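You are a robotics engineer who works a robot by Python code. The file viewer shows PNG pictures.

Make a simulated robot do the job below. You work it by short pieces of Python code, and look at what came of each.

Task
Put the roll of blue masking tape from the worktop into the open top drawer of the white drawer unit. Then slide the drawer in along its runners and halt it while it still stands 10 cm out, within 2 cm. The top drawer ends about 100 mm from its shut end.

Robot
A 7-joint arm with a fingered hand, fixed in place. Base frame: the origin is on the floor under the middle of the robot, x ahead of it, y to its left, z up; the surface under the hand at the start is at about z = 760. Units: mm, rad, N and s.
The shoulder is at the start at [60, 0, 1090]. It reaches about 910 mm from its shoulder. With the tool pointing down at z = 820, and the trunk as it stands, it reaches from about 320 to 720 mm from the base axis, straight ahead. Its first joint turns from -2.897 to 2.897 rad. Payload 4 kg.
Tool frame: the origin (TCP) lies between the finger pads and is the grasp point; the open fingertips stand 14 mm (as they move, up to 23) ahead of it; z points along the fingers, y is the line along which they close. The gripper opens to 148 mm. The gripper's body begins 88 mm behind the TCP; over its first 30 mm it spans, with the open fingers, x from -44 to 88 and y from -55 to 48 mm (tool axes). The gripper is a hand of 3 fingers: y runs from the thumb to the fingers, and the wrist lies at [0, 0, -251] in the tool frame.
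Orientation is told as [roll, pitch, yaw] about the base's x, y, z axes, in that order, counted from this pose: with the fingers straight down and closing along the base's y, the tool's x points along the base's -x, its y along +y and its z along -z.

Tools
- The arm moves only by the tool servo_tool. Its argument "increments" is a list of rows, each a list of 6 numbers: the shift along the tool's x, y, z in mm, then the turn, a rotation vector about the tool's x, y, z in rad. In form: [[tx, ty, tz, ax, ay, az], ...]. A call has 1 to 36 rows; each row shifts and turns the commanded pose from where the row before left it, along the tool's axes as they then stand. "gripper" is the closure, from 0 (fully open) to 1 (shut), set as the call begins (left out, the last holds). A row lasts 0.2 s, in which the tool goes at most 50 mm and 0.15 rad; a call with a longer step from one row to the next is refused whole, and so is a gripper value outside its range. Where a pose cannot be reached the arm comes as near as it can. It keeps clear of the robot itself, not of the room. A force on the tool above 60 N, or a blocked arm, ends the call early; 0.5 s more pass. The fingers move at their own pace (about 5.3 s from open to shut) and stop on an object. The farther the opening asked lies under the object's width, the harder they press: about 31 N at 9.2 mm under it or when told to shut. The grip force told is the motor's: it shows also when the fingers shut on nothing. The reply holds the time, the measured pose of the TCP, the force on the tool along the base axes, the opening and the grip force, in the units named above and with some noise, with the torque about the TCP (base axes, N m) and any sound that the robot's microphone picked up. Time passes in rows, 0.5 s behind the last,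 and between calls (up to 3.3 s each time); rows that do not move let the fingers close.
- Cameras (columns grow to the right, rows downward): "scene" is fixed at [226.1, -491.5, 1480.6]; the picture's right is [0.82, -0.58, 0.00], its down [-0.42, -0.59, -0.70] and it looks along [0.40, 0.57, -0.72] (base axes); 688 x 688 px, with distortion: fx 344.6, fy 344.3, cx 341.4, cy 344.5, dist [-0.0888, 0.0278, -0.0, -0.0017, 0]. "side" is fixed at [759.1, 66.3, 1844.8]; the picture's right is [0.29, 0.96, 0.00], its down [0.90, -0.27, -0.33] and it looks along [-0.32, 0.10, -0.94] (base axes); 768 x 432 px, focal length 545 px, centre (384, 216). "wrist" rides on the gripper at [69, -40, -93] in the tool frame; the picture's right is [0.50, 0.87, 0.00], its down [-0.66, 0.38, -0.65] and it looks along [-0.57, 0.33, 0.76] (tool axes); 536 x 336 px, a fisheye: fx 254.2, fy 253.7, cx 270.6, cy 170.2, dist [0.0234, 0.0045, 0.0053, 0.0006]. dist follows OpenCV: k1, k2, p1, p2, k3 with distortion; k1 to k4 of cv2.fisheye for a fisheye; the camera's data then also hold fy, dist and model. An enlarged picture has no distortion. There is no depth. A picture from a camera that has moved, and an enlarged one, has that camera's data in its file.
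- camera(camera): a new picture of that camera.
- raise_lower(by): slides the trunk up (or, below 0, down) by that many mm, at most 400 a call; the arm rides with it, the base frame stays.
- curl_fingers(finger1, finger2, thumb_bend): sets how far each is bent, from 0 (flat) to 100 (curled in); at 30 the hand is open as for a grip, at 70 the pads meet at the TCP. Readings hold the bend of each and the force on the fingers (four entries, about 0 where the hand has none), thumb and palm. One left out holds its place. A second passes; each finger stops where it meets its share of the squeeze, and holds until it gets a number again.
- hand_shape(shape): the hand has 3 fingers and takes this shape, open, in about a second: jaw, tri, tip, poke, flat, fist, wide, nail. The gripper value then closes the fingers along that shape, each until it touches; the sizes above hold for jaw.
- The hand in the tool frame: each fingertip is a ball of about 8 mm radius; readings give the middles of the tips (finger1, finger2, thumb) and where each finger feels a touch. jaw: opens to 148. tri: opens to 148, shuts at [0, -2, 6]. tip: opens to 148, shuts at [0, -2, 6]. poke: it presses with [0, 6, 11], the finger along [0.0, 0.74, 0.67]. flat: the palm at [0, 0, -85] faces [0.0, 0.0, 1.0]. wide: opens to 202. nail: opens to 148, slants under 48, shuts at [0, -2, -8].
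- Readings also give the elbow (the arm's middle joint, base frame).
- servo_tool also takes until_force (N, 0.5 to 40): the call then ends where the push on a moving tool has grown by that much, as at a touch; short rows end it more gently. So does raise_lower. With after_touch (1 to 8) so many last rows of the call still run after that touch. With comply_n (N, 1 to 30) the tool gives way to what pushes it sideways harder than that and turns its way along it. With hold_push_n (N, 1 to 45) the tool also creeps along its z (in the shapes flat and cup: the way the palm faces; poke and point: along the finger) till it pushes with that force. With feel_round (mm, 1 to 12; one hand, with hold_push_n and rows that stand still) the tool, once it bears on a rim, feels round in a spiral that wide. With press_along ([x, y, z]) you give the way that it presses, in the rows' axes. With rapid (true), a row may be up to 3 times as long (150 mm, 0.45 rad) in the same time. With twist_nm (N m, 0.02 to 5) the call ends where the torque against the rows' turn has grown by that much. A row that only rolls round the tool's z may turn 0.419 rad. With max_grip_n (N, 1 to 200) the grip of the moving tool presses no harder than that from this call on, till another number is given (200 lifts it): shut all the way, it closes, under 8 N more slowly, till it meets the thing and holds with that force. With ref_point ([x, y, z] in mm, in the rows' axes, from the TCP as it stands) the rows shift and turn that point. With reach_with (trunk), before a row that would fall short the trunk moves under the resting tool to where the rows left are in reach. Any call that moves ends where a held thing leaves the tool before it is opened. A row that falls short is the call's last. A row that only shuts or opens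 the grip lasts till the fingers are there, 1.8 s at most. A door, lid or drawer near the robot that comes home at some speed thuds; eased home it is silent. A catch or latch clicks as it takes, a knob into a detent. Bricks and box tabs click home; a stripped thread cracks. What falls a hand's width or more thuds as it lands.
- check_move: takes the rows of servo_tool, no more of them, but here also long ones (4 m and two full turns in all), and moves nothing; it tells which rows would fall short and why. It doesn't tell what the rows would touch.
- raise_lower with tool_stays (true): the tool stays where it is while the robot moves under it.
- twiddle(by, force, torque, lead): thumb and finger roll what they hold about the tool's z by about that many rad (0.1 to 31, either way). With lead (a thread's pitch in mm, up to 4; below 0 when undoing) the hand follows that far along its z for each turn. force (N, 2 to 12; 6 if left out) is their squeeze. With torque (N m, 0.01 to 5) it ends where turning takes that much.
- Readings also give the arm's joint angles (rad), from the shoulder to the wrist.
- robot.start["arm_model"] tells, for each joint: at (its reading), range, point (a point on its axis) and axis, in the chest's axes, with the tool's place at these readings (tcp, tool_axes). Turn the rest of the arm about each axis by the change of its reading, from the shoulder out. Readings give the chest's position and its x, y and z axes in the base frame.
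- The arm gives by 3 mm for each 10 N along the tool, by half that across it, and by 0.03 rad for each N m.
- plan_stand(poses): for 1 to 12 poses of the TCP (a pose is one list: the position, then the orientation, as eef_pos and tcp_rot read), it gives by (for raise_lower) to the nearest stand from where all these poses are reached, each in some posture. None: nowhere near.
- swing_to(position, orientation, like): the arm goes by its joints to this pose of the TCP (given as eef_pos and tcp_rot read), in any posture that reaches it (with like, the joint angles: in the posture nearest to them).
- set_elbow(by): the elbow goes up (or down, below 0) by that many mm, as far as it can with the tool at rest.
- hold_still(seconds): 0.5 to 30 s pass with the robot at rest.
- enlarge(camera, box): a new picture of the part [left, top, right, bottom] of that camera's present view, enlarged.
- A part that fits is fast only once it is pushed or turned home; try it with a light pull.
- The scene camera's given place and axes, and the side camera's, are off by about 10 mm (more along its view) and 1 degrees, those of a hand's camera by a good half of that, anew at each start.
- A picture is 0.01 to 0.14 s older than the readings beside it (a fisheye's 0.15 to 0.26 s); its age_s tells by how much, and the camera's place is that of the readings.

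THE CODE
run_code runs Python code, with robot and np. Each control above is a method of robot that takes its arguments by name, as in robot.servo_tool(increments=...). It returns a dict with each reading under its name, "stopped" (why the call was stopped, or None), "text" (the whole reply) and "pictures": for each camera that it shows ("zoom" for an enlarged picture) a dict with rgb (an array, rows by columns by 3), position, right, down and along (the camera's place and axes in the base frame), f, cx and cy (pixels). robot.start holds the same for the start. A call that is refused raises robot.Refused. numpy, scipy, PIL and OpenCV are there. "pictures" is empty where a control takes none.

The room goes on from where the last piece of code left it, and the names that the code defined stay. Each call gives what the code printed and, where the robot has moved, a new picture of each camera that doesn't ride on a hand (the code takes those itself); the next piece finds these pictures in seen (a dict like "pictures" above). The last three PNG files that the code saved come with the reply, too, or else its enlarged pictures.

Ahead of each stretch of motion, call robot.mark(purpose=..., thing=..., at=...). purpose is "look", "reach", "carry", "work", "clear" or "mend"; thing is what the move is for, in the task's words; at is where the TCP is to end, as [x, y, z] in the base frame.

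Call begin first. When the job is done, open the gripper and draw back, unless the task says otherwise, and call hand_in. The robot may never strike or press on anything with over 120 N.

Request:
begin()

```text
The code runs in /workdir/runs/start0.
time: 0.0
eef_pos: [468.0, 138.0, 1105.4]
tcp_rot: [-0.001, -0.001, -0.002]
force: [0.3, 0.4, 0.6]
torque: [0.03, -0.01, -0.01]
gripper_width: 148.0
grip_force: 0.0
shape: jaw
bend: [30.0, 30.0, 30.0]
finger forces: [0.0, 0.0, 0.1, 0.1, 0.1, 0.0]
fingertips: [[70.5, 41.3, 6.5], [-70.6, 40.8, 6.0], [0.3, -82.3, 5.6]]
joint angles: [-0.349, 0.22, -0.024, 1.628, 0.005, 1.293, -1.248]
elbow: [166.1, 36.6, 1410.8]
trunk travel left (down, up): [-525.0, 65.0]
chest position: [0.3, -0.5, 1089.9]
chest axes: [[1.0, 0.0, 0.0], [0.0, 1.0, -0.0001], [0.0, 0.0001, 1.0]]
at 0 s; pictures: scene, side
```

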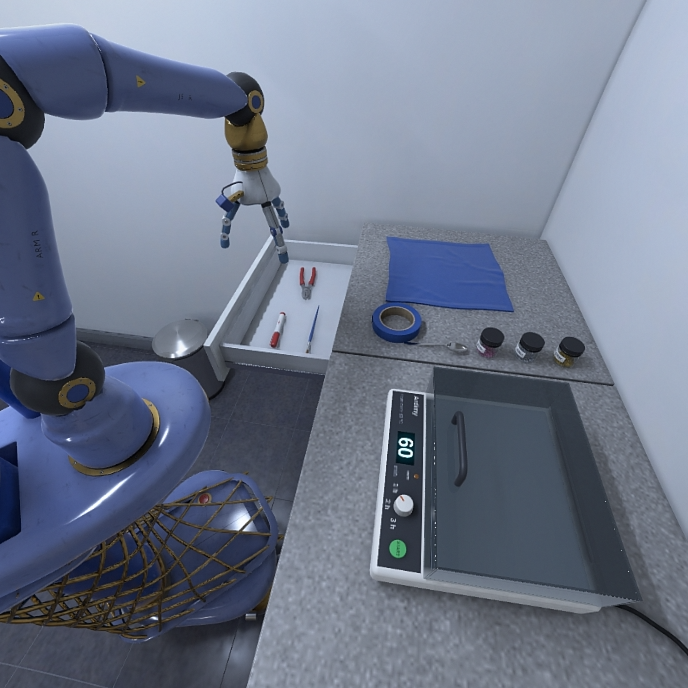

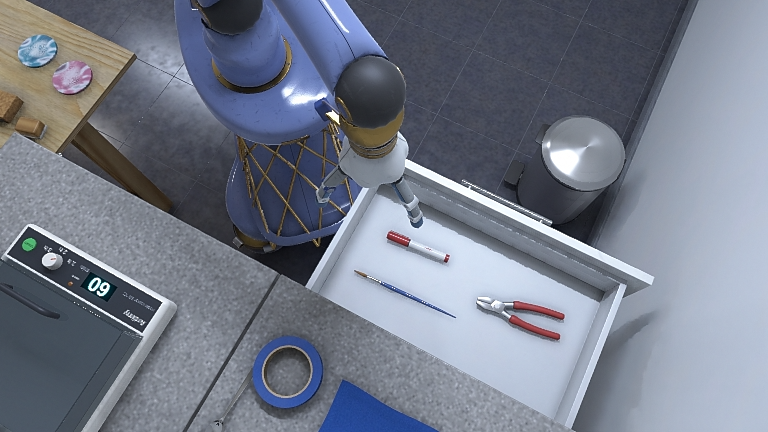

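```python
import numpy as np, cv2, json
from PIL import Image
s=robot.start
print({k:(v if k not in('pictures',) else None) for k,v in s.items()})
for c,p in s['pictures'].items():
    print(c,{k:v for k,v in p.items() if k!='rgb'})
w=robot.camera(camera='wrist')
p=w['pictures']['wrist']
print({k:v for k,v in p.items() if k!='rgb'})
Image.fromarray(p['rgb']).resize((1072,672)).save('w.png')
Image.fromarray(s['pictures']['scene']['rgb']).resize((1376,1376),Image.LANCZOS).save('sc.png')
Image.fromarray(s['pictures']['side']['rgb']).resize((1536,864),Image.LANCZOS).save('si.png')
```

```text
{'stopped': None, 'text': 'time: 0.0\neef_pos: [468.0, 138.0, 1105.4]\ntcp_rot: [-0.001, -0.001, -0.002]\nforce: [0.3, 0.4, 0.6]\ntorque: [0.03, -0.01, -0.01]\ngripper_width: 148.0\ngrip_force: 0.0\nshape: jaw\nbend: [30.0, 30.0, 30.0]\nfinger forces: [0.0, 0.0, 0.1, 0.1, 0.1, 0.0]\nfingertips: [[70.5, 41.3, 6.5], [-70.6, 40.8, 6.0], [0.3, -82.3, 5.6]]\njoint angles: [-0.349, 0.22, -0.024, 1.628, 0.005, 1.293, -1.248]\nelbow: [166.1, 36.6, 1410.8]\ntrunk travel left (down, up): [-525.0, 65.0]\nchest position: [0.3, -0.5, 1089.9]\nchest axes: [[1.0, 0.0, 0.0], [0.0, 1.0, -0.0001], [0.0, 0.0001, 1.0]]', 'time': 0.0, 'eef_pos': [468.0, 138.0, 1105.4], 'tcp_rot': [-0.001, -0.001, -0.002], 'force': [0.3, 0.4, 0.6], 'torque': [0.03, -0.01, -0.01], 'gripper_width': 148.0, 'grip_force': 0.0, 'shape': 'jaw', 'bend': [30.0, 30.0, 30.0], 'finger forces': [0.0, 0.0, 0.1, 0.1, 0.1, 0.0], 'fingertips': [[70.5, 41.3, 6.5], [-70.6, 40.8, 6.0], [0.3, -82.3, 5.6]], 'joint angles': [-0.349, 0.22, -0.024, 1.628, 0.005, 1.293, -1.248], 'elbow': [166.1, 36.6, 1410.8], 'trunk travel left (down, up)': [-525.0, 65.0], 'chest position': [0.3, -0.5, 1089.9], 'chest axes': [[1.0, 0.0, 0.0], [0.0, 1.0, -0.0001], [0.0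, 0.0001, 1.0]], 'pictures': None, 'arm_model': {'at': [-0.34907, 0.21991, -0.02496, 1.62857, 0.00506, 1.29311, -1.24808], 'range': [[-2.86234, 2.86234], [-1.46608, 2.05949], [-2.56563, 2.56563], [0.03491, 2.56563], [-2.86234, 2.86234], [-2.00713, 2.00713], [-3.00197, 3.00197]], 'point': [[60.0, -0.1, -161.7], [59.9, -0.1, 0.2], [80.6, 7.4, 98.8], [162.7, 36.3, 320.7], [266.5, 71.3, 327.5], [467.0, 138.4, 267.2], [467.1, 138.4, 197.2]], 'axis': [[0.0, 0.0001, -1.0], [-0.342, 0.9397, 0.0001], [0.2049, 0.0745, 0.9759], [-0.319, 0.9477, -0.0054], [0.912, 0.3054, -0.274], [-0.3177, 0.9482, -0.0004], [0.0003, -0.0004, -1.0]], 'slides': [False, False, False, False, False, False, False], 'tcp': [467.1, 138.3, 16.6], 'tool_axes': [[-1.0, -0.0005, -0.0003], [-0.0005, 1.0, -0.0004], [0.0003, -0.0004, -1.0]]}}
scene {'position': array([ 226.1, -491.5, 1480.6]), 'right': array([ 0.8151, -0.5793,  0.    ]), 'down': array([-0.4162, -0.5856, -0.6956]), 'along': array([ 0.403 ,  0.567 , -0.7184]), 'f': 344.6, 'cx': 341.4, 'cy': 344.5, 'fy': 344.3, 'dist': array([-0.0888,  0.0278, -0.    , -0.0017,  0.    ]), 'model': 'radial', 'age_s': 0.072}
wrist {'position': array([ 398.2,  100.5, 1196.7]), 'right': array([-5.016e-01,  8.651e-01,  2.000e-04]), 'down': array([0.6552, 0.3798, 0.653 ]), 'along': array([ 0.5649,  0.3278, -0.7573]), 'f': 254.2, 'cx': 270.6, 'cy': 170.2, 'fy': 253.7, 'dist': array([0.0234, 0.0045, 0.0053, 0.0006]), 'model': 'fisheye', 'age_s': 0.219}
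side {'position': array([ 759.1,   66.3, 1844.8]), 'right': array([0.2878, 0.9577, 0.    ]), 'down': array([ 0.9039, -0.2716, -0.3305]), 'along': array([-0.3165,  0.0951, -0.9438]), 'f': 545.4, 'cx': 384.0, 'cy': 216.0, 'age_s': 0.098}
{'position': array([ 398.2,  100.5, 1196.7]), 'right': array([-5.016e-01,  8.651e-01,  2.000e-04]), 'down': array([0.6552, 0.3798, 0.653 ]), 'along': array([ 0.5649,  0.3278, -0.7573]), 'f': 254.2, 'cx': 270.6, 'cy': 170.2, 'fy': 253.7, 'dist': array([0.0234, 0.0045, 0.0053, 0.0006]), 'model': 'fisheye', 'age_s': 0.219}
at 0 s; pictures: w.png, sc.png, si.png
```

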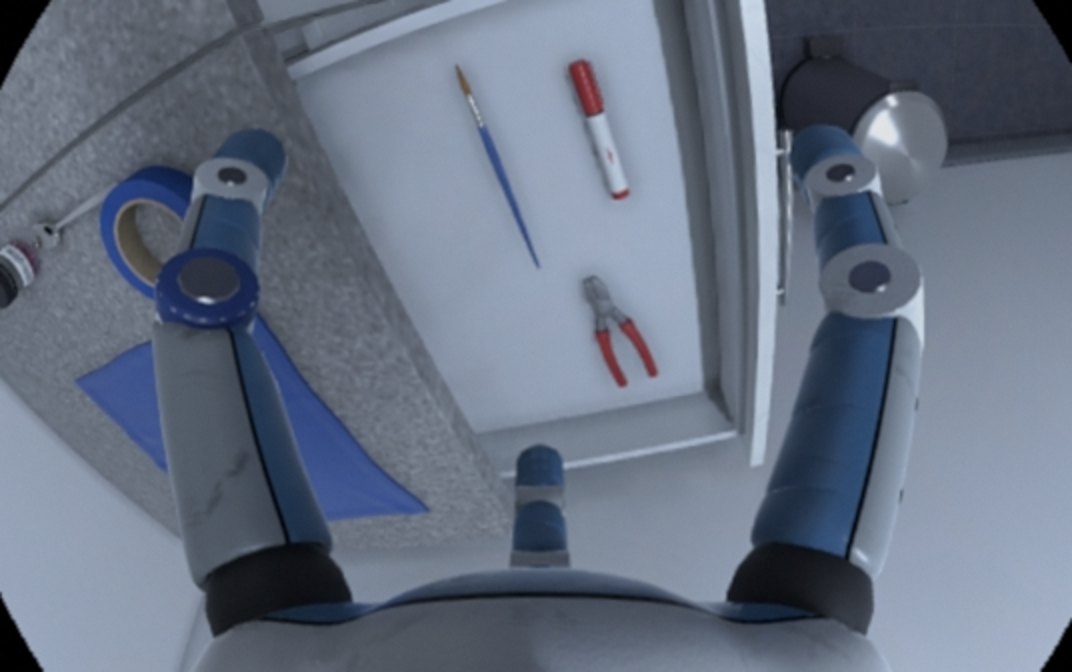

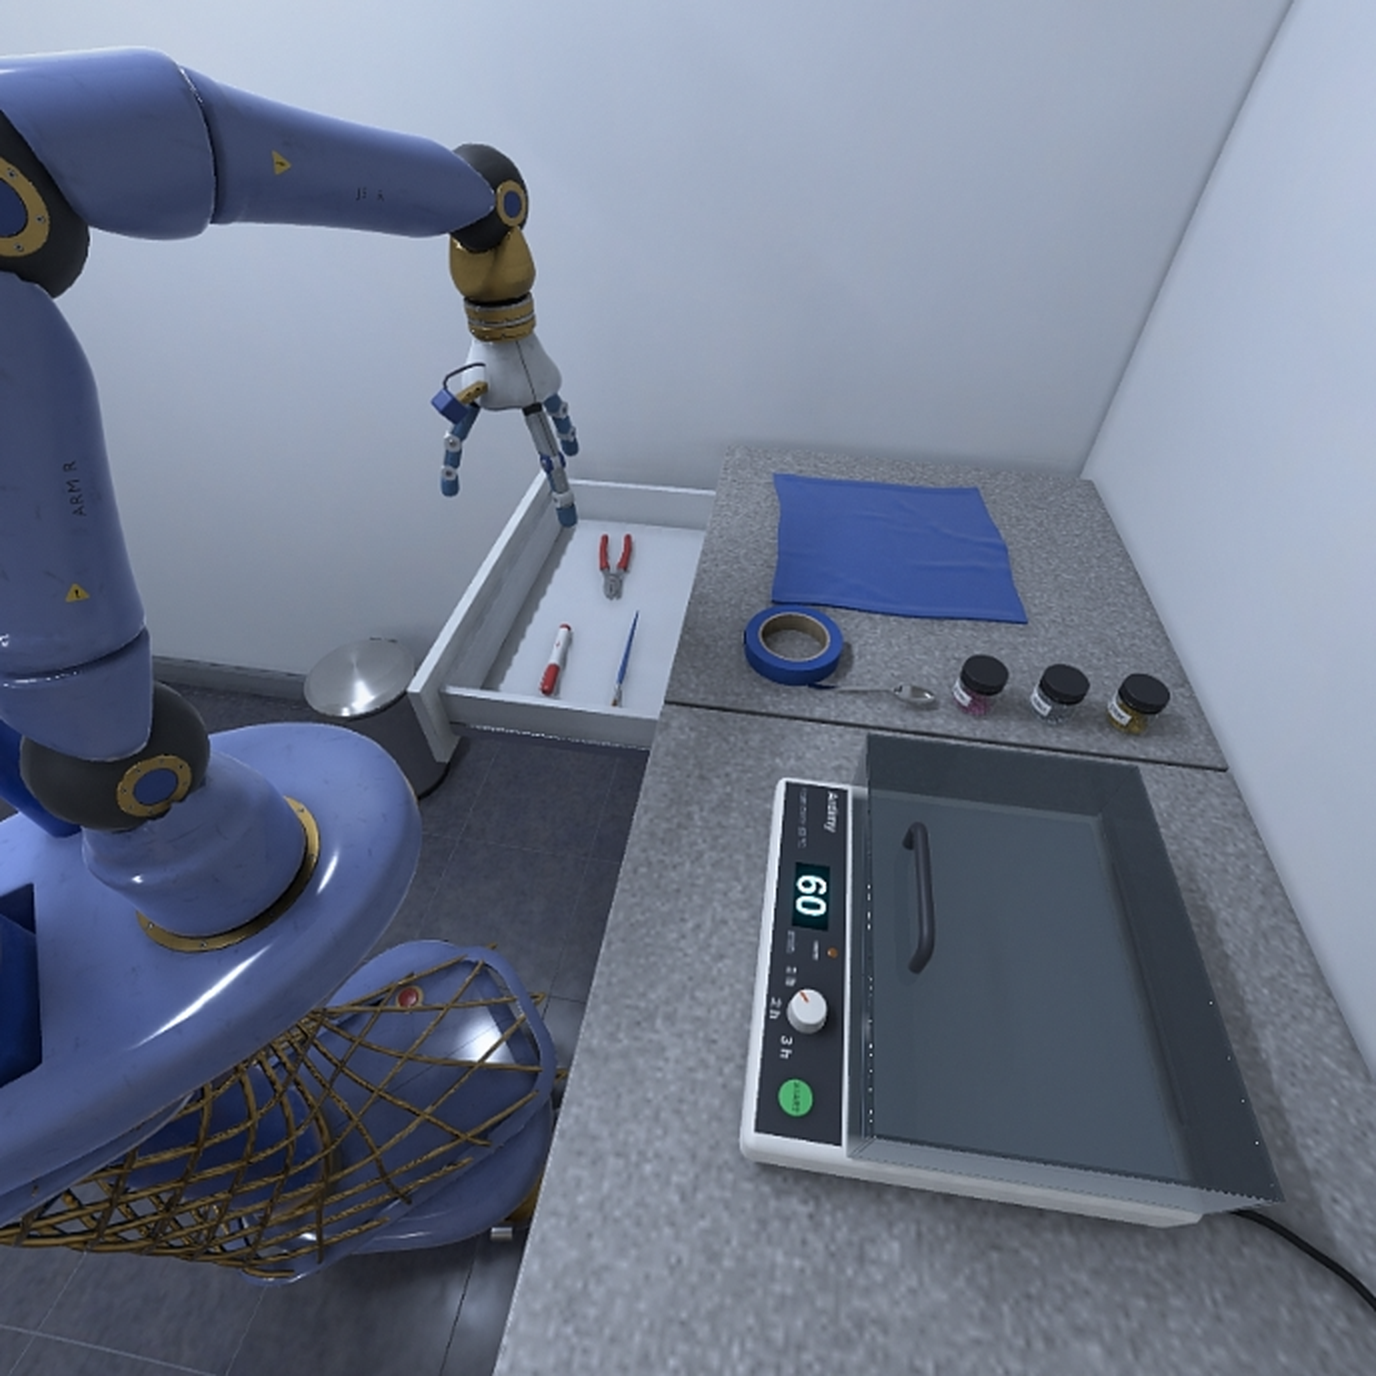

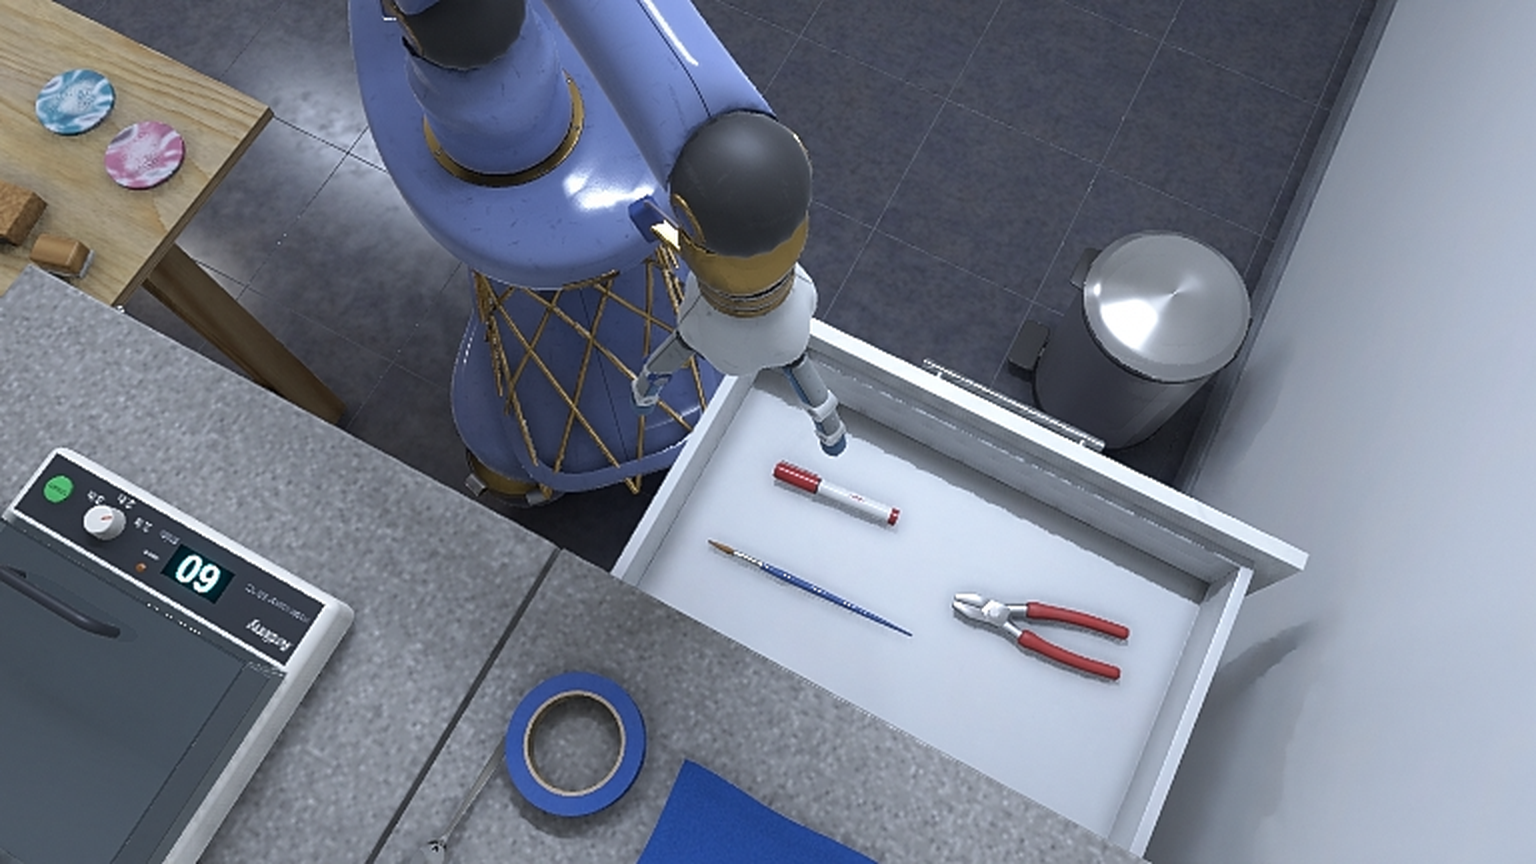

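```python
W0=w['pictures']['wrist']
S0=s['pictures']['scene']; D0=s['pictures']['side']
def zoom(cam,box,name):
    r=robot.enlarge(camera=cam,box=box)
    p=r['pictures']['zoom']
    Image.fromarray(p['rgb']).save(name)
    print(name,p['rgb'].shape,{k:v for k,v in p.items() if k!='rgb'})
    return p
Z1=zoom('scene',[350,280,480,380],'z1.png')
Z2=zoom('side',[200,310,360,432],'z2.png')
Z3=zoom('scene',[190,220,380,400],'z3.png')
```

```text
z1.png (688, 688, 3) {'position': array([ 226.1, -491.5, 1480.6]), 'right': array([ 0.8151, -0.5793,  0.    ]), 'down': array([-0.4162, -0.5856, -0.6956]), 'along': array([ 0.403 ,  0.567 , -0.7184]), 'f': 1787.1, 'cx': -44.9, 'cy': 420.8, 'age_s': 0.072}
z2.png (432, 768, 3) {'position': array([ 759.1,   66.3, 1844.8]), 'right': array([0.2878, 0.9577, 0.    ]), 'down': array([ 0.9039, -0.2716, -0.3305]), 'along': array([-0.3165,  0.0951, -0.9438]), 'f': 1931.3, 'cx': 752.3, 'cy': -332.9, 'age_s': 0.098}
z3.png (688, 688, 3) {'position': array([ 226.1, -491.5, 1480.6]), 'right': array([ 0.8151, -0.5793,  0.    ]), 'down': array([-0.4162, -0.5856, -0.6956]), 'along': array([ 0.403 ,  0.567 , -0.7184]), 'f': 1220.0, 'cx': 549.3, 'cy': 470.2, 'age_s': 0.072}
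at 0 s; pictures: z1.png, z2.png, z3.png
```

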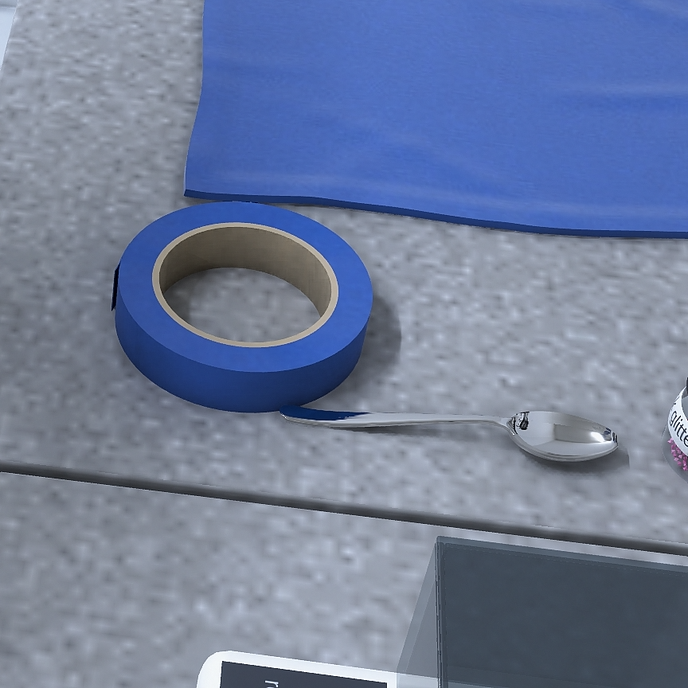

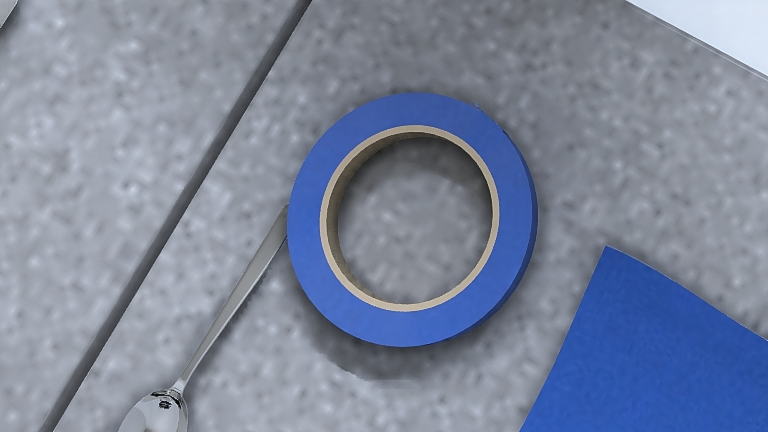

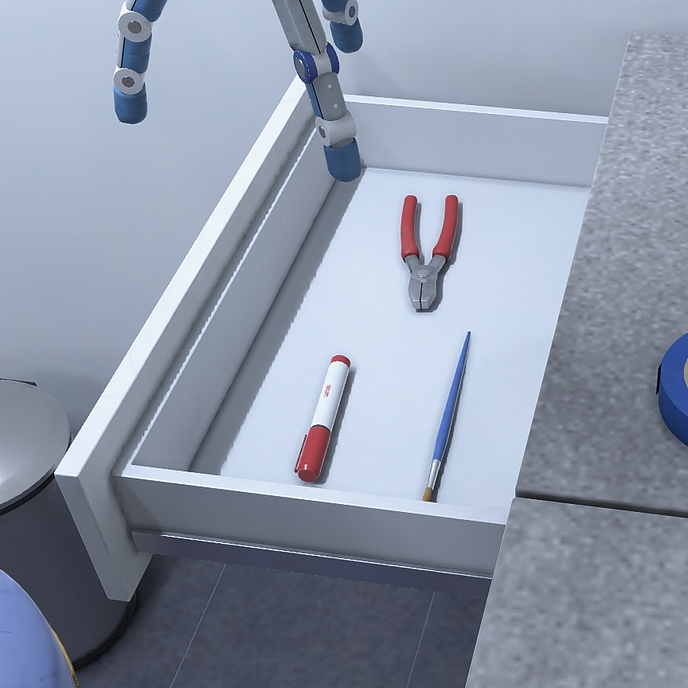

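```python
Z4=zoom('side',[280,140,480,320],'z4.png')
Z5=zoom('side',[440,160,680,320],'z5.png')
Z6=zoom('side',[440,270,680,432],'z6.png')
```

```text
z4.png (432, 768, 3) {'position': array([ 759.1,   66.3, 1844.8]), 'right': array([0.2878, 0.9577, 0.    ]), 'down': array([ 0.9039, -0.2716, -0.3305]), 'along': array([-0.3165,  0.0951, -0.9438]), 'f': 1309.0, 'cx': 393.6, 'cy': 182.4, 'age_s': 0.098}
z5.png (432, 768, 3) {'position': array([ 759.1,   66.3, 1844.8]), 'right': array([0.2878, 0.9577, 0.    ]), 'down': array([ 0.9039, -0.2716, -0.3305]), 'along': array([-0.3165,  0.0951, -0.9438]), 'f': 1472.6, 'cx': -91.2, 'cy': 151.2, 'age_s': 0.098}
z6.png (432, 768, 3) {'position': array([ 759.1,   66.3, 1844.8]), 'right': array([0.2878, 0.9577, 0.    ]), 'down': array([ 0.9039, -0.2716, -0.3305]), 'along': array([-0.3165,  0.0951, -0.9438]), 'f': 1454.4, 'cx': -85.3, 'cy': -144.0, 'age_s': 0.098}
at 0 s; pictures: z4.png, z5.png, z6.png
```

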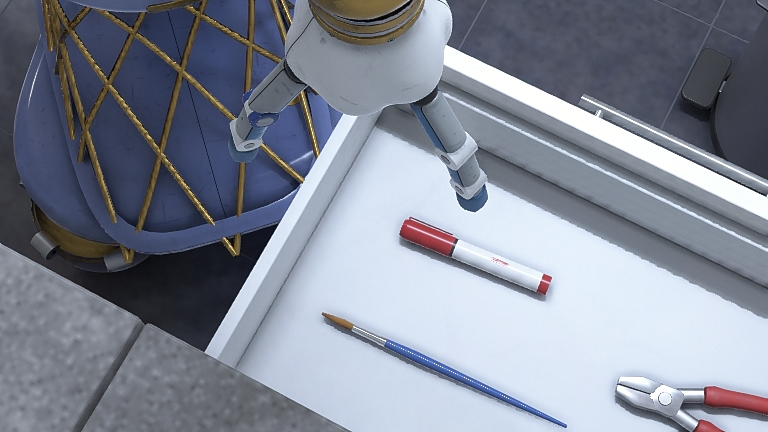

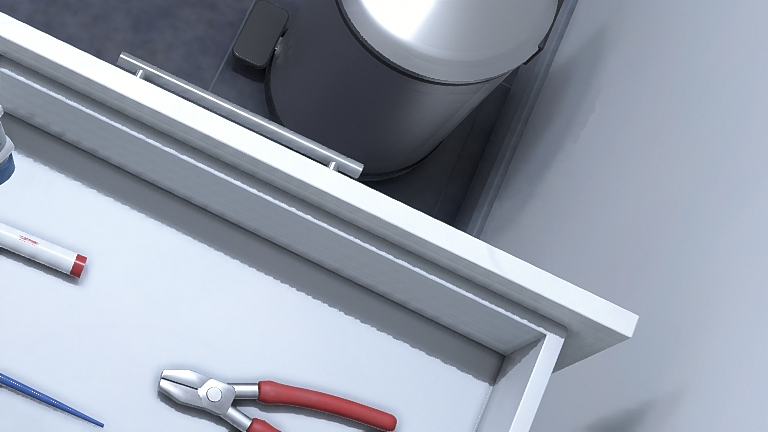

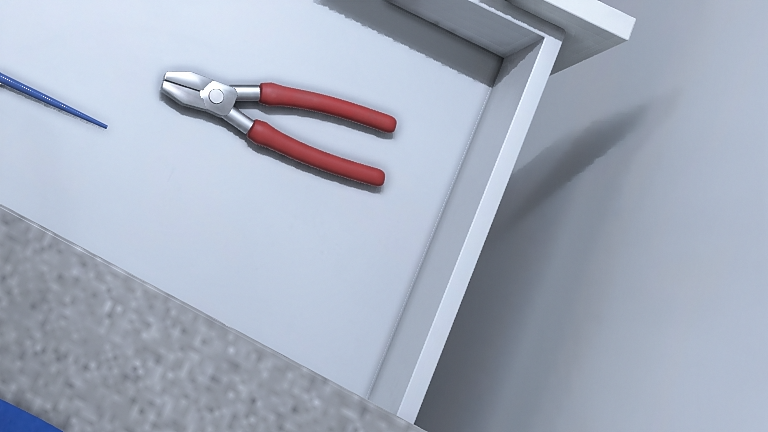

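```python
Z7=zoom('wrist',[90,0,230,90],'z7.png')
Z8=zoom('wrist',[320,20,450,170],'z8.png')
Z9=zoom('wrist',[210,150,400,280],'z9.png')
for n in ['z7','z8','z9']:
    im=Image.open(n+'.png'); im.resize((im.width*2,im.height*2),Image.LANCZOS).save(n+'.png')
```

```text
z7.png (536, 536, 3) {'position': array([ 398.2,  100.5, 1196.7]), 'right': array([-5.016e-01,  8.651e-01,  2.000e-04]), 'down': array([0.6552, 0.3798, 0.653 ]), 'along': array([ 0.5649,  0.3278, -0.7573]), 'f': 631.0, 'cx': 640.7, 'cy': 674.2, 'age_s': 0.219}
z8.png (536, 536, 3) {'position': array([ 398.2,  100.5, 1196.7]), 'right': array([-5.016e-01,  8.651e-01,  2.000e-04]), 'down': array([0.6552, 0.3798, 0.653 ]), 'along': array([ 0.5649,  0.3278, -0.7573]), 'f': 664.1, 'cx': -117.3, 'cy': 536.5, 'age_s': 0.219}
z9.png (536, 536, 3) {'position': array([ 398.2,  100.5, 1196.7]), 'right': array([-5.016e-01,  8.651e-01,  2.000e-04]), 'down': array([0.6552, 0.3798, 0.653 ]), 'along': array([ 0.5649,  0.3278, -0.7573]), 'f': 630.7, 'cx': 162.6, 'cy': 136.6, 'age_s': 0.219}
at 0 s; pictures: z7.png, z8.png, z9.png
```

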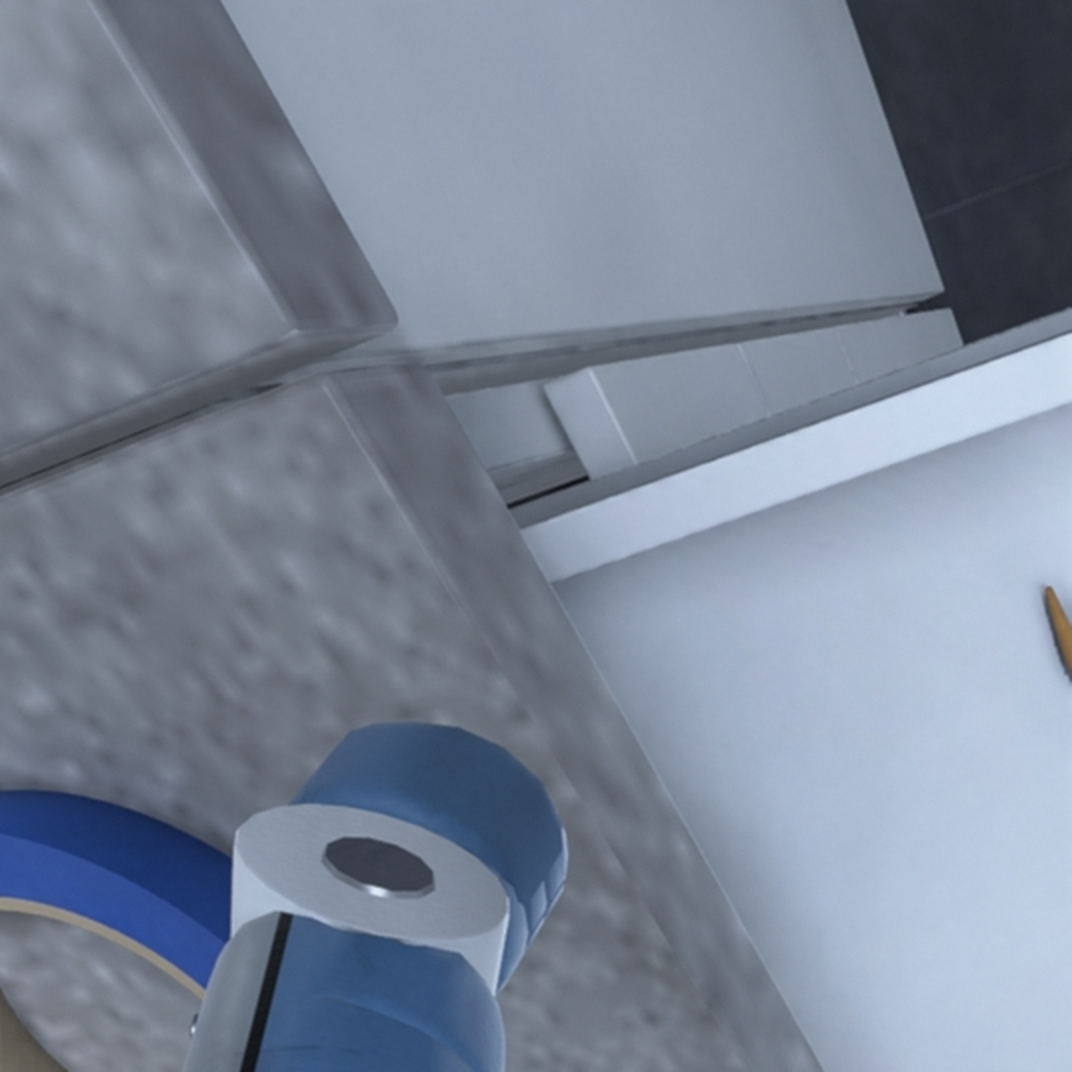

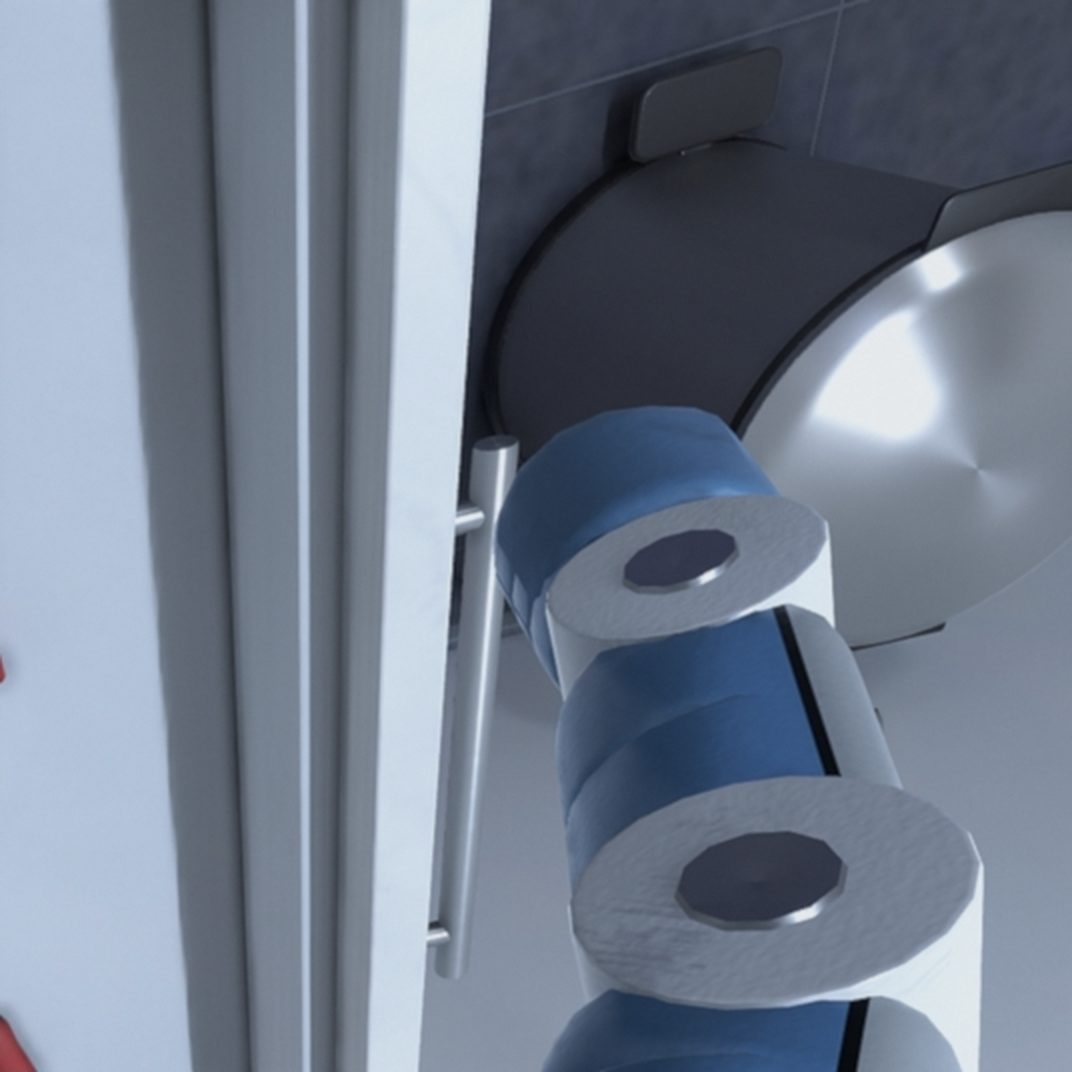

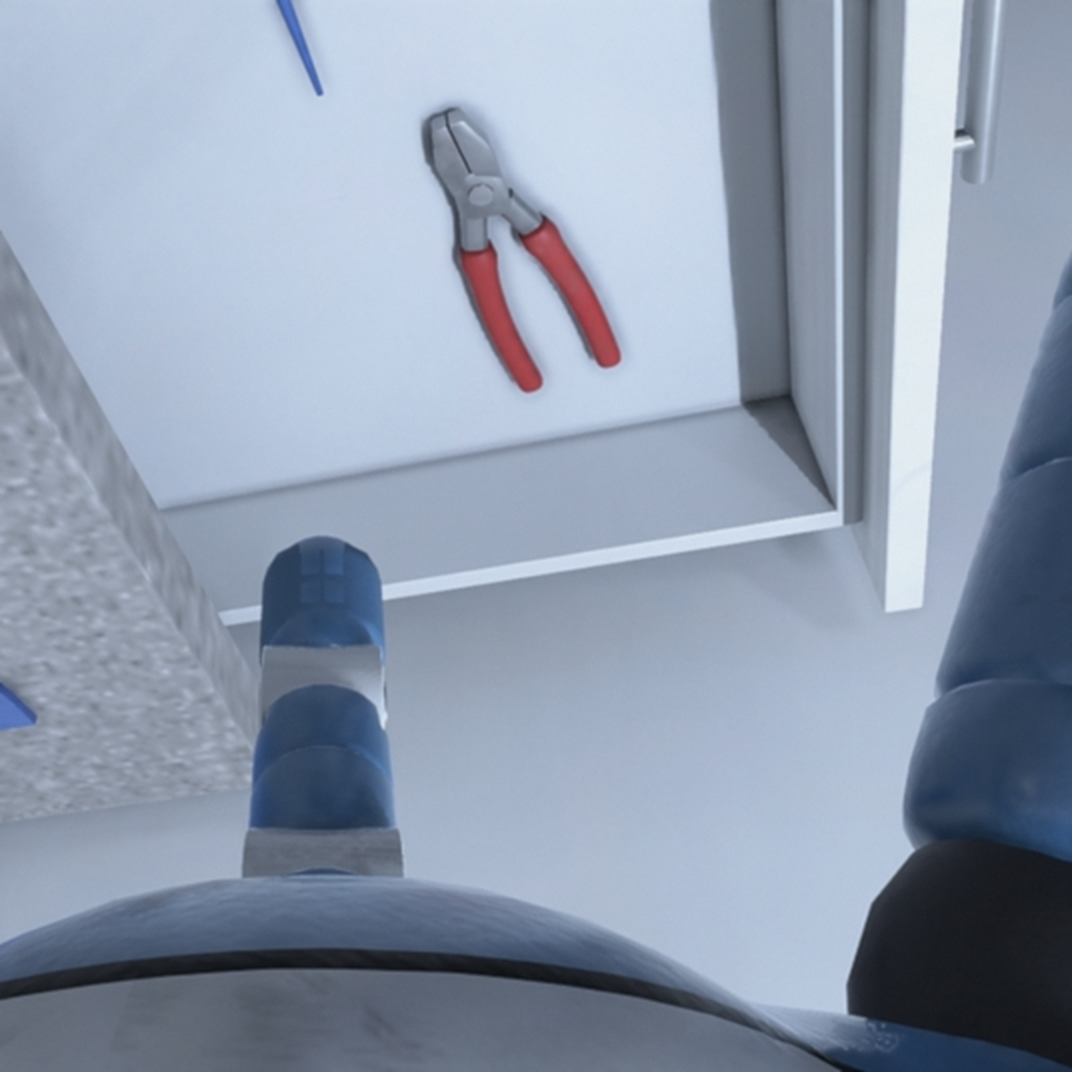

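```python
from scipy.spatial.transform import Rotation as Rot
from scipy.optimize import least_squares
def camR(p):
    R=np.array([p['right'],p['down'],p['along']]).T
    u,_,vt=np.linalg.svd(R); return u@vt
def dirc(p,uv):
    uv=np.array(uv,float)
    K=np.array([[p['f'],0,p['cx']],[0,p.get('fy',p['f']),p['cy']],[0,0,1]])
    if p.get('model')=='fisheye':
        xy=cv2.fisheye.undistortPoints(uv.reshape(1,1,2),K,np.array(p['dist']))[0,0]
    elif p.get('model')=='radial':
        xy=cv2.undistortPointsIter(uv.reshape(1,1,2),K,np.array(p['dist']),None,None,(3,100,1e-9))[0,0]
    else: xy=[(uv[0]-K[0,2])/K[0,0],(uv[1]-K[1,2])/K[1,1]]
    d=np.array([xy[0],xy[1],1.]); return d/np.linalg.norm(d)
def ray(p,uv): return np.array(p['position'],float),camR(p)@dirc(p,uv)
def tri(rays):
    A=np.zeros((3,3));b=np.zeros(3)
    for o,d in rays:
        M=np.eye(3)-np.outer(d,d);A+=M;b+=M@o
    x=np.linalg.solve(A,b)
    return x,[round(float(np.linalg.norm(np.cross(x-o,d))),1) for o,d in rays]
h=lambda a,b:(a/2-.25,b/2-.25)
obs={
'brush_end':[('scene',Z3,(469,332)),('side',Z6,(107,127)),('wrist',Z9,h(320,95))],
'pivot':[('scene',Z3,(423.5,273)),('side',Z6,(216.5,96)),('wrist',Z9,h(481,195))],
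'front_far_in':[('side',Z5,(632,337)),('wrist',Z9,h(886,611))],
'front_far_out':[('side',Z5,(638.5,316)),('wrist',Z9,h(922,607))],
'floor_corner':[('side',Z5,(504,357)),('wrist',Z9,h(790,396))],
'bristle':[('side',Z4,(322,313.5)),('wrist',Z7,h(1048,587))],
'h_near':[('side',Z5,(121,59)),('wrist',Z8,h(496,444))],
'h_far':[('side',Z5,(361,171)),('wrist',Z8,h(451,972))],
'top_corner':[('scene',Z3,(517,490)),('side',Z4,(147,323)),('wrist',Z7,h(326,378))],
'top2_corner':[('scene',Z3,(515,498)),('side',Z4,(139,318)),('wrist',Z7,h(296,332))],
'cloth':[('scene',Z1,(185,191)),('side',Z2,(607,245))],
'tape':[('scene',Z1,(245,283)),('side',Z2,(409.5,218))],
'pl1':[('scene',Z3,(411,198)),('side',Z6,(393,124)),('wrist',Z9,h(609,360))],
'pl2':[('scene',Z3,(452,198)),('side',Z6,(381,178)),('wrist',Z9,h(531,385))],
'mark_end':[('scene',Z3,(341,361)),('side',Z4,(548,286)),('wrist',W0,h(621,196))],
'mark_cap':[('scene',Z3,(307,476)),('side',Z4,(403,228)),('wrist',W0,h(579,63))],
}
for k,v in obs.items():
    x,e=tri([ray(p,uv) for c,p,uv in v]); print(k,x.round(1),e)
ZA=zoom('scene',[205,175,305,275],'za.png')
ZB=zoom('side',[305,150,435,235],'zb.png')
ZC=zoom('wrist',[0,70,120,210],'zc.png')
```

```text
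brush_end [645.  240.5 779.3] [13.6, 7.4, 13.2]
pivot [648.3 320.8 791.5] [14.4, 8.3, 15.4]
front_far_in [703.  594.2 850.9] [8.7, 8.7]
front_far_out [691.1 604.5 852.1] [8.5, 8.5]
floor_corner [682.1 550.7 748.6] [8.2, 8.2]
bristle [494.3  80.6 776.3] [2.7, 2.7]
h_near [385.1 346.8 787.2] [7.8, 7.8]
h_far [524.3 489.6 785.3] [9.0, 9.0]
top_corner [504.6 -43.7 913.6] [12.5, 5.7, 7.8]
top2_corner [499.7 -48.6 913.8] [12.5, 6.0, 7.5]
cloth [706.9   8.6 934.3] [9.7, 9.7]
tape [671.2 -71.9 950.8] [9.6, 9.6]
pl1 [704.4 436.9 784.6] [16.5, 9.4, 18.8]
pl2 [737.6 414.5 783.8] [17.1, 9.0, 18.4]
mark_end [531.6 260.8 791.2] [9.9, 8.2, 11.6]
mark_cap [448.5 163.  788.2] [7.6, 6.0, 5.9]
za.png (688, 688, 3) {'position': array([ 226.1, -491.5, 1480.6]), 'right': array([ 0.8151, -0.5793,  0.    ]), 'down': array([-0.4162, -0.5856, -0.6956]), 'along': array([ 0.403 ,  0.567 , -0.7184]), 'f': 2252.1, 'cx': 922.5, 'cy': 1144.5, 'age_s': 0.072}
zb.png (432, 768, 3) {'position': array([ 759.1,   66.3, 1844.8]), 'right': array([0.2878, 0.9577, 0.    ]), 'down': array([ 0.9039, -0.2716, -0.3305]), 'along': array([-0.3165,  0.0951, -0.9438]), 'f': 2772.0, 'cx': 455.2, 'cy': 335.4, 'age_s': 0.098}
zc.png (536, 536, 3) {'position': array([ 398.2,  100.5, 1196.7]), 'right': array([-5.016e-01,  8.651e-01,  2.000e-04]), 'down': array([0.6552, 0.3798, 0.653 ]), 'along': array([ 0.5649,  0.3278, -0.7573]), 'f': 479.4, 'cx': 856.5, 'cy': 367.7, 'age_s': 0.219}
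at 0 s; pictures: za.png, zb.png, zc.png
```

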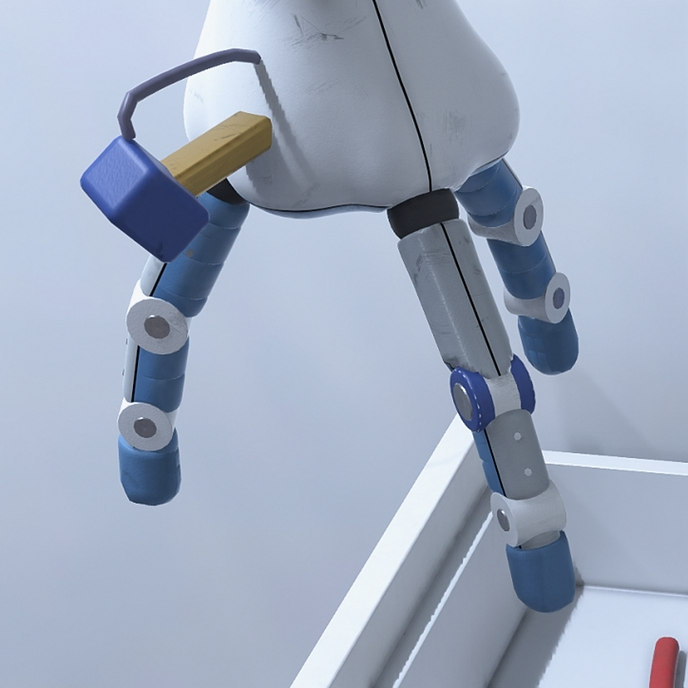

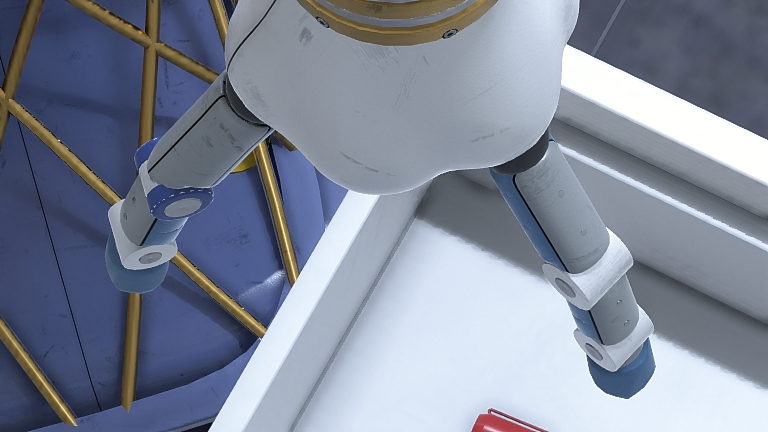

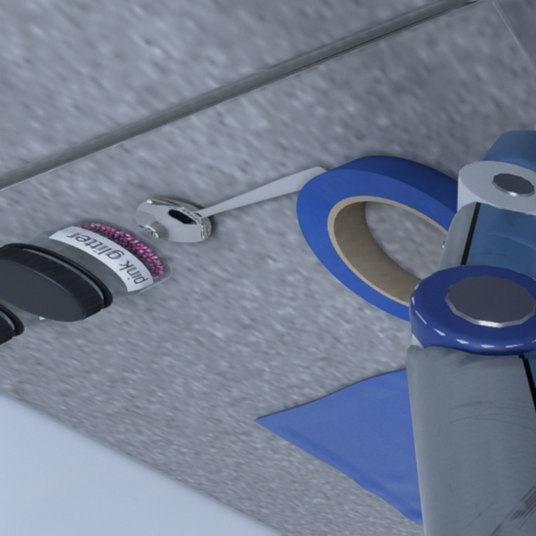

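```python
obs['spoon_neck']=[('scene',Z1,(507,423)),('side',Z2,(176,390)),('wrist',ZC,(203,213))]
obs['cloth2']=[('scene',S0,h(1026,622)),('wrist',ZC,(256,419))]
obs['cloth3']=[('scene',S0,h(774,474)),('wrist',W0,h(430,511))]
obs['floor_corner_near']=[('side',ZB,(434,181))]
del obs['floor_corner_near']
known=[((397.5,179.3,1099),[('scene',ZA,(150,482))]),
((538.6,178.8,1099.4),[('scene',ZA,(553,353)),('side',ZB,(621,371))]),
((467.7,55.7,1099.8),[('scene',ZA,(547,588)),('side',ZB,(136,268))])]
cams=['scene','side','wrist']
def corr(p,c,par):
    i=cams.index(c); d=par[6*i:6*i+6]
    R=camR(p)
    return np.array(p['position'])+R@d[:3], R@Rot.from_rotvec(d[3:]).as_matrix()
def res_pt(X,c,p,uv,par,sig=0.0012):
    o,R=corr(p,c,par); v=R.T@(X-o); v/=np.linalg.norm(v)
    return (v-dirc(p,uv))/sig
keys=list(obs)
X0=np.array([tri([ray(p,uv) for c,p,uv in obs[k]])[0] for k in keys])
loose={'mark_end','mark_cap','cloth2','cloth3','pl1','pl2','spoon_neck','top2_corner','top_corner'}
def fun(x):
    par=x[:18];X=x[18:].reshape(-1,3);r=[]
    for k,Xk in zip(keys,X):
        for c,p,uv in obs[k]: r+=list(res_pt(Xk,c,p,uv,par,0.003 if k in loose else 0.0012))
    for Xk,o in known:
        for c,p,uv in o: r+=list(res_pt(np.array(Xk),c,p,uv,par,0.003))
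    for i,sc in enumerate([1,1,.55]):
        r+=list(par[6*i:6*i+3]/(np.array([6,6,10])*sc))+list(par[6*i+3:6*i+6]/(0.011*sc))
    P=dict(zip(keys,X))
    r+=[(P['h_near'][2]-P['h_far'][2])/1,(P['cloth'][2]-P['cloth2'][2])/1.5,(P['cloth'][2]-P['cloth3'][2])/1.5,(P['cloth'][2]-3-P['top_corner'][2])/2]
    return np.array(r)
sol=least_squares(fun,np.r_[np.zeros(18),X0.ravel()],x_scale=np.r_[[5,5,5,.01,.01,.01]*3,np.ones(X0.size)*5])
par=sol.x[:18];print(par.reshape(3,6).round(4),sol.cost)
P=dict(zip(keys,sol.x[18:].reshape(-1,3)))
def cray(c,p,uv):
    o,R=corr(p,c,par);return o,R@dirc(p,uv)
for k in keys: print(k,P[k].round(1),tri([cray(*a) for a in obs[k]])[1])
```

```text
[[-5.36380e+00 -8.29100e-01  1.38567e+01 -1.72000e-02 -6.30000e-03
   6.80000e-03]
 [ 8.87700e-01  1.98740e+00 -1.53750e+00 -5.90000e-03 -4.30000e-03
   1.70000e-03]
 [-3.26800e-01  5.63960e+00 -1.07607e+01 -6.00000e-03  3.10000e-03
   1.00000e-04]] 11.35024305132942
brush_end [647.7 244.1 761.7] [0.5, 0.2, 0.3]
pivot [650.8 326.7 773.2] [0.3, 0.1, 0.4]
front_far_in [705.5 587.4 864.2] [0.2, 0.2]
front_far_out [693.4 597.5 865.6] [0.1, 0.1]
floor_corner [685.4 545.5 760.9] [0.3, 0.3]
bristle [499.1  77.4 764.2] [0.2, 0.2]
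h_near [389.  343.7 794.5] [0.2, 0.2]
h_far [528.7 485.5 794.7] [0.6, 0.6]
top_corner [503.  -47.9 907.3] [0.3, 0.5, 0.5]
top2_corner [498.3 -53.3 906.4] [0.3, 0.3, 0.4]
cloth [705.6   8.5 911.5] [0.5, 0.5]
tape [669.  -73.3 931.9] [0.1, 0.1]
pl1 [707.5 444.3 766.9] [0.6, 0.8, 1.0]
pl2 [741.1 421.2 766.8] [0.4, 0.6, 0.5]
mark_end [531.9 265.8 770.7] [1.0, 0.8, 0.8]
mark_cap [446.3 165.3 768.3] [1.5, 1.7, 0.2]
spoon_neck [ 710.6 -192.9  916.9] [1.0, 0.8, 1.1]
cloth2 [ 942.5 -207.2  911.6] [1.0, 1.0]
cloth3 [917.1 250.2 911.2] [0.2, 0.2]
at 0 s; pictures: none, as the robot has not moved
```

```python
def onz(c,p,uv,z):
    o,d=cray(c,p,uv);return o+d*(z-o[2])/d[2]
def circ(pts):
    pts=np.array(pts)[:,:2];A=np.c_[2*pts,np.ones(len(pts))];b=(pts**2).sum(1);x=np.linalg.lstsq(A,b,rcond=None)[0];return x[:2].round(1),round(np.sqrt(x[2]+x[0]**2+x[1]**2),1)
print('outer side',circ([onz('side',Z2,u,932) for u in [(287,222),(412,92),(532,215),(402,347),(322,132),(320,311)]]))
print('outer scene',circ([onz('scene',Z1,u,932) for u in [(117,283),(245,202),(373,292),(250,371)]]))
print('inner side',circ([onz('side',Z2,u,932) for u in [(327,220),(410,132),(492,216),(408,304)]]))
print('spoon end',onz('side',Z2,(287,206),912),onz('scene',Z1,(282,413),912),onz('wrist',ZC,(320,170),912))
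print('bottom of tape',[onz('scene',Z1,(245,412),z).round(1) for z in (905,908,911)])
# drawer front top edges
a=onz('scene',Z3,(55,474),865);b=onz('scene',Z3,(77,477),865);print('front near corners',a,b)
for nm,pts in [('out',[('side',Z5,(0,14)),('side',Z5,(638.5,316)),('side',Z4,(447,45)),('scene',Z3,(55,474)),('wrist',Z8,h(491,0)),('wrist',Z8,h(420,1070))])]:
    q=np.array([onz(*a,865) for a in pts]);print(q.round(1))
    u,_,vt=np.linalg.svd(q[:,:2]-q[:,:2].mean(0));print(np.degrees(np.arctan2(vt[0,1],vt[0,0])))
q=np.array([onz(*a,908) for a in [('scene',Z3,(517,490)),('scene',Z3,(630,34)),('side',Z4,(147,323)),('side',Z6,(425,431)),('side',Z6,(0,205))]]);print('worktop edge',q.round(1))
u,_,vt=np.linalg.svd(q[:,:2]-q[:,:2].mean(0));print(np.degrees(np.arctan2(vt[0,1],vt[0,0])))
ang=np.radians(45.4)
U=np.array([np.sin(ang),-np.cos(ang),0]);V=np.array([np.cos(ang),np.sin(ang),0])
uv_=lambda X:np.array([X@U,X@V,X[2]]).round(1)
for k in keys: print(k,uv_(P[k]))
print('near corners',uv_(a if False else onz('scene',Z3,(55,474),865)),uv_(b))
print('edge',[uv_(x) for x in q])
# second drawer's top corner: on the plane v = near end of the front
def onplane(c,p,uv,n,dv):
    o,d=cray(c,p,uv);return o+d*(dv-o@n)/(d@n)
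vn=b@V
print('front bottom',uv_(onplane('scene',Z3,(108,599),V,vn)),uv_(onplane('scene',Z3,(130,601),V,vn)))
for uv in [h(590,368),h(543,382),h(740,344),h(838,327),h(950,308)]:
    print(uv_(onplane('wrist',Z7,uv,V,vn)),[uv_(onz('wrist',Z7,uv,z)) for z in (720,)])
```

```text
outer side (array([668.1, -73.2]), np.float64(56.0))
outer scene (array([668.9, -72.9]), np.float64(56.0))
inner side (array([668.4, -73.1]), np.float64(37.7))
spoon end [ 645.12758274 -129.87661618  912.        ] [ 643.00933457 -129.42323661  912.        ] [ 644.66523433 -129.20454162  912.        ]
bottom of tape [array([ 635.6, -115.2,  905. ]), array([ 633.5, -117.1,  908. ]), array([ 631.3, -119. ,  911. ])]
front near corners [276.81117344 180.17888451 865.        ] [288.00537176 168.62767308 865.        ]
[[355.9 253.  865. ]
 [693.5 597.7 865. ]
 [336.1 235.5 865. ]
 [276.8 180.2 865. ]
 [333.3 232.4 865. ]
 [540.8 443.9 865. ]]
45.29915770627375
worktop edge [[502.8 -49.7 908. ]
 [919.3 369.  908. ]
 [503.8 -48.8 908. ]
 [889.3 342.9 908. ]
 [689.9 139.6 908. ]]
45.282714341202286
brush_end [289.8 628.6 761.7]
pivot [234.  689.6 773.2]
front_far_in [ 89.9 913.5 864.2]
front_far_out [ 74.2 912.3 865.6]
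floor_corner [105.  869.7 760.9]
bristle [301.  405.5 764.2]
h_near [ 35.7 517.8 794.5]
h_far [ 35.6 717.  794.7]
top_corner [391.7 319.1 907.3]
top2_corner [392.3 312.  906.4]
cloth [496.4 501.5 911.5]
tape [527.8 417.5 931.9]
pl1 [191.8 813.2 766.9]
pl2 [232.  820.3 766.8]
mark_end [192.  562.7 770.7]
mark_cap [201.7 431.1 768.3]
spoon_neck [641.4 361.5 916.9]
cloth2 [816.6 514.2 911.6]
cloth3 [477.3 822.1 911.2]
near corners [ 70.6 322.7 865. ] [ 86.7 322.3 865. ]
edge [array([392.9, 317.6, 908. ]), array([395.5, 908.3, 908. ]), array([393., 319., 908.]), array([392.5, 868.6, 908. ]), array([393.2, 583.8, 908. ])]
front bottom [ 68.3 322.3 724.3] [ 86.4 322.3 725.5]
[407.  322.3 756.7] [array([422.8, 320.2, 720. ])]
[415.9 322.3 769.4] [array([438.8, 319.4, 720. ])]
[411.9 322.3 611. ] [array([375.5, 327.1, 720. ])]
[413.5 322.3 467. ] [array([344.9, 331.2, 720. ])]
[418.3 322.3 183. ] [array([310.5, 336. , 720. ])]
at 0 s; pictures: none, as the robot has not moved
```

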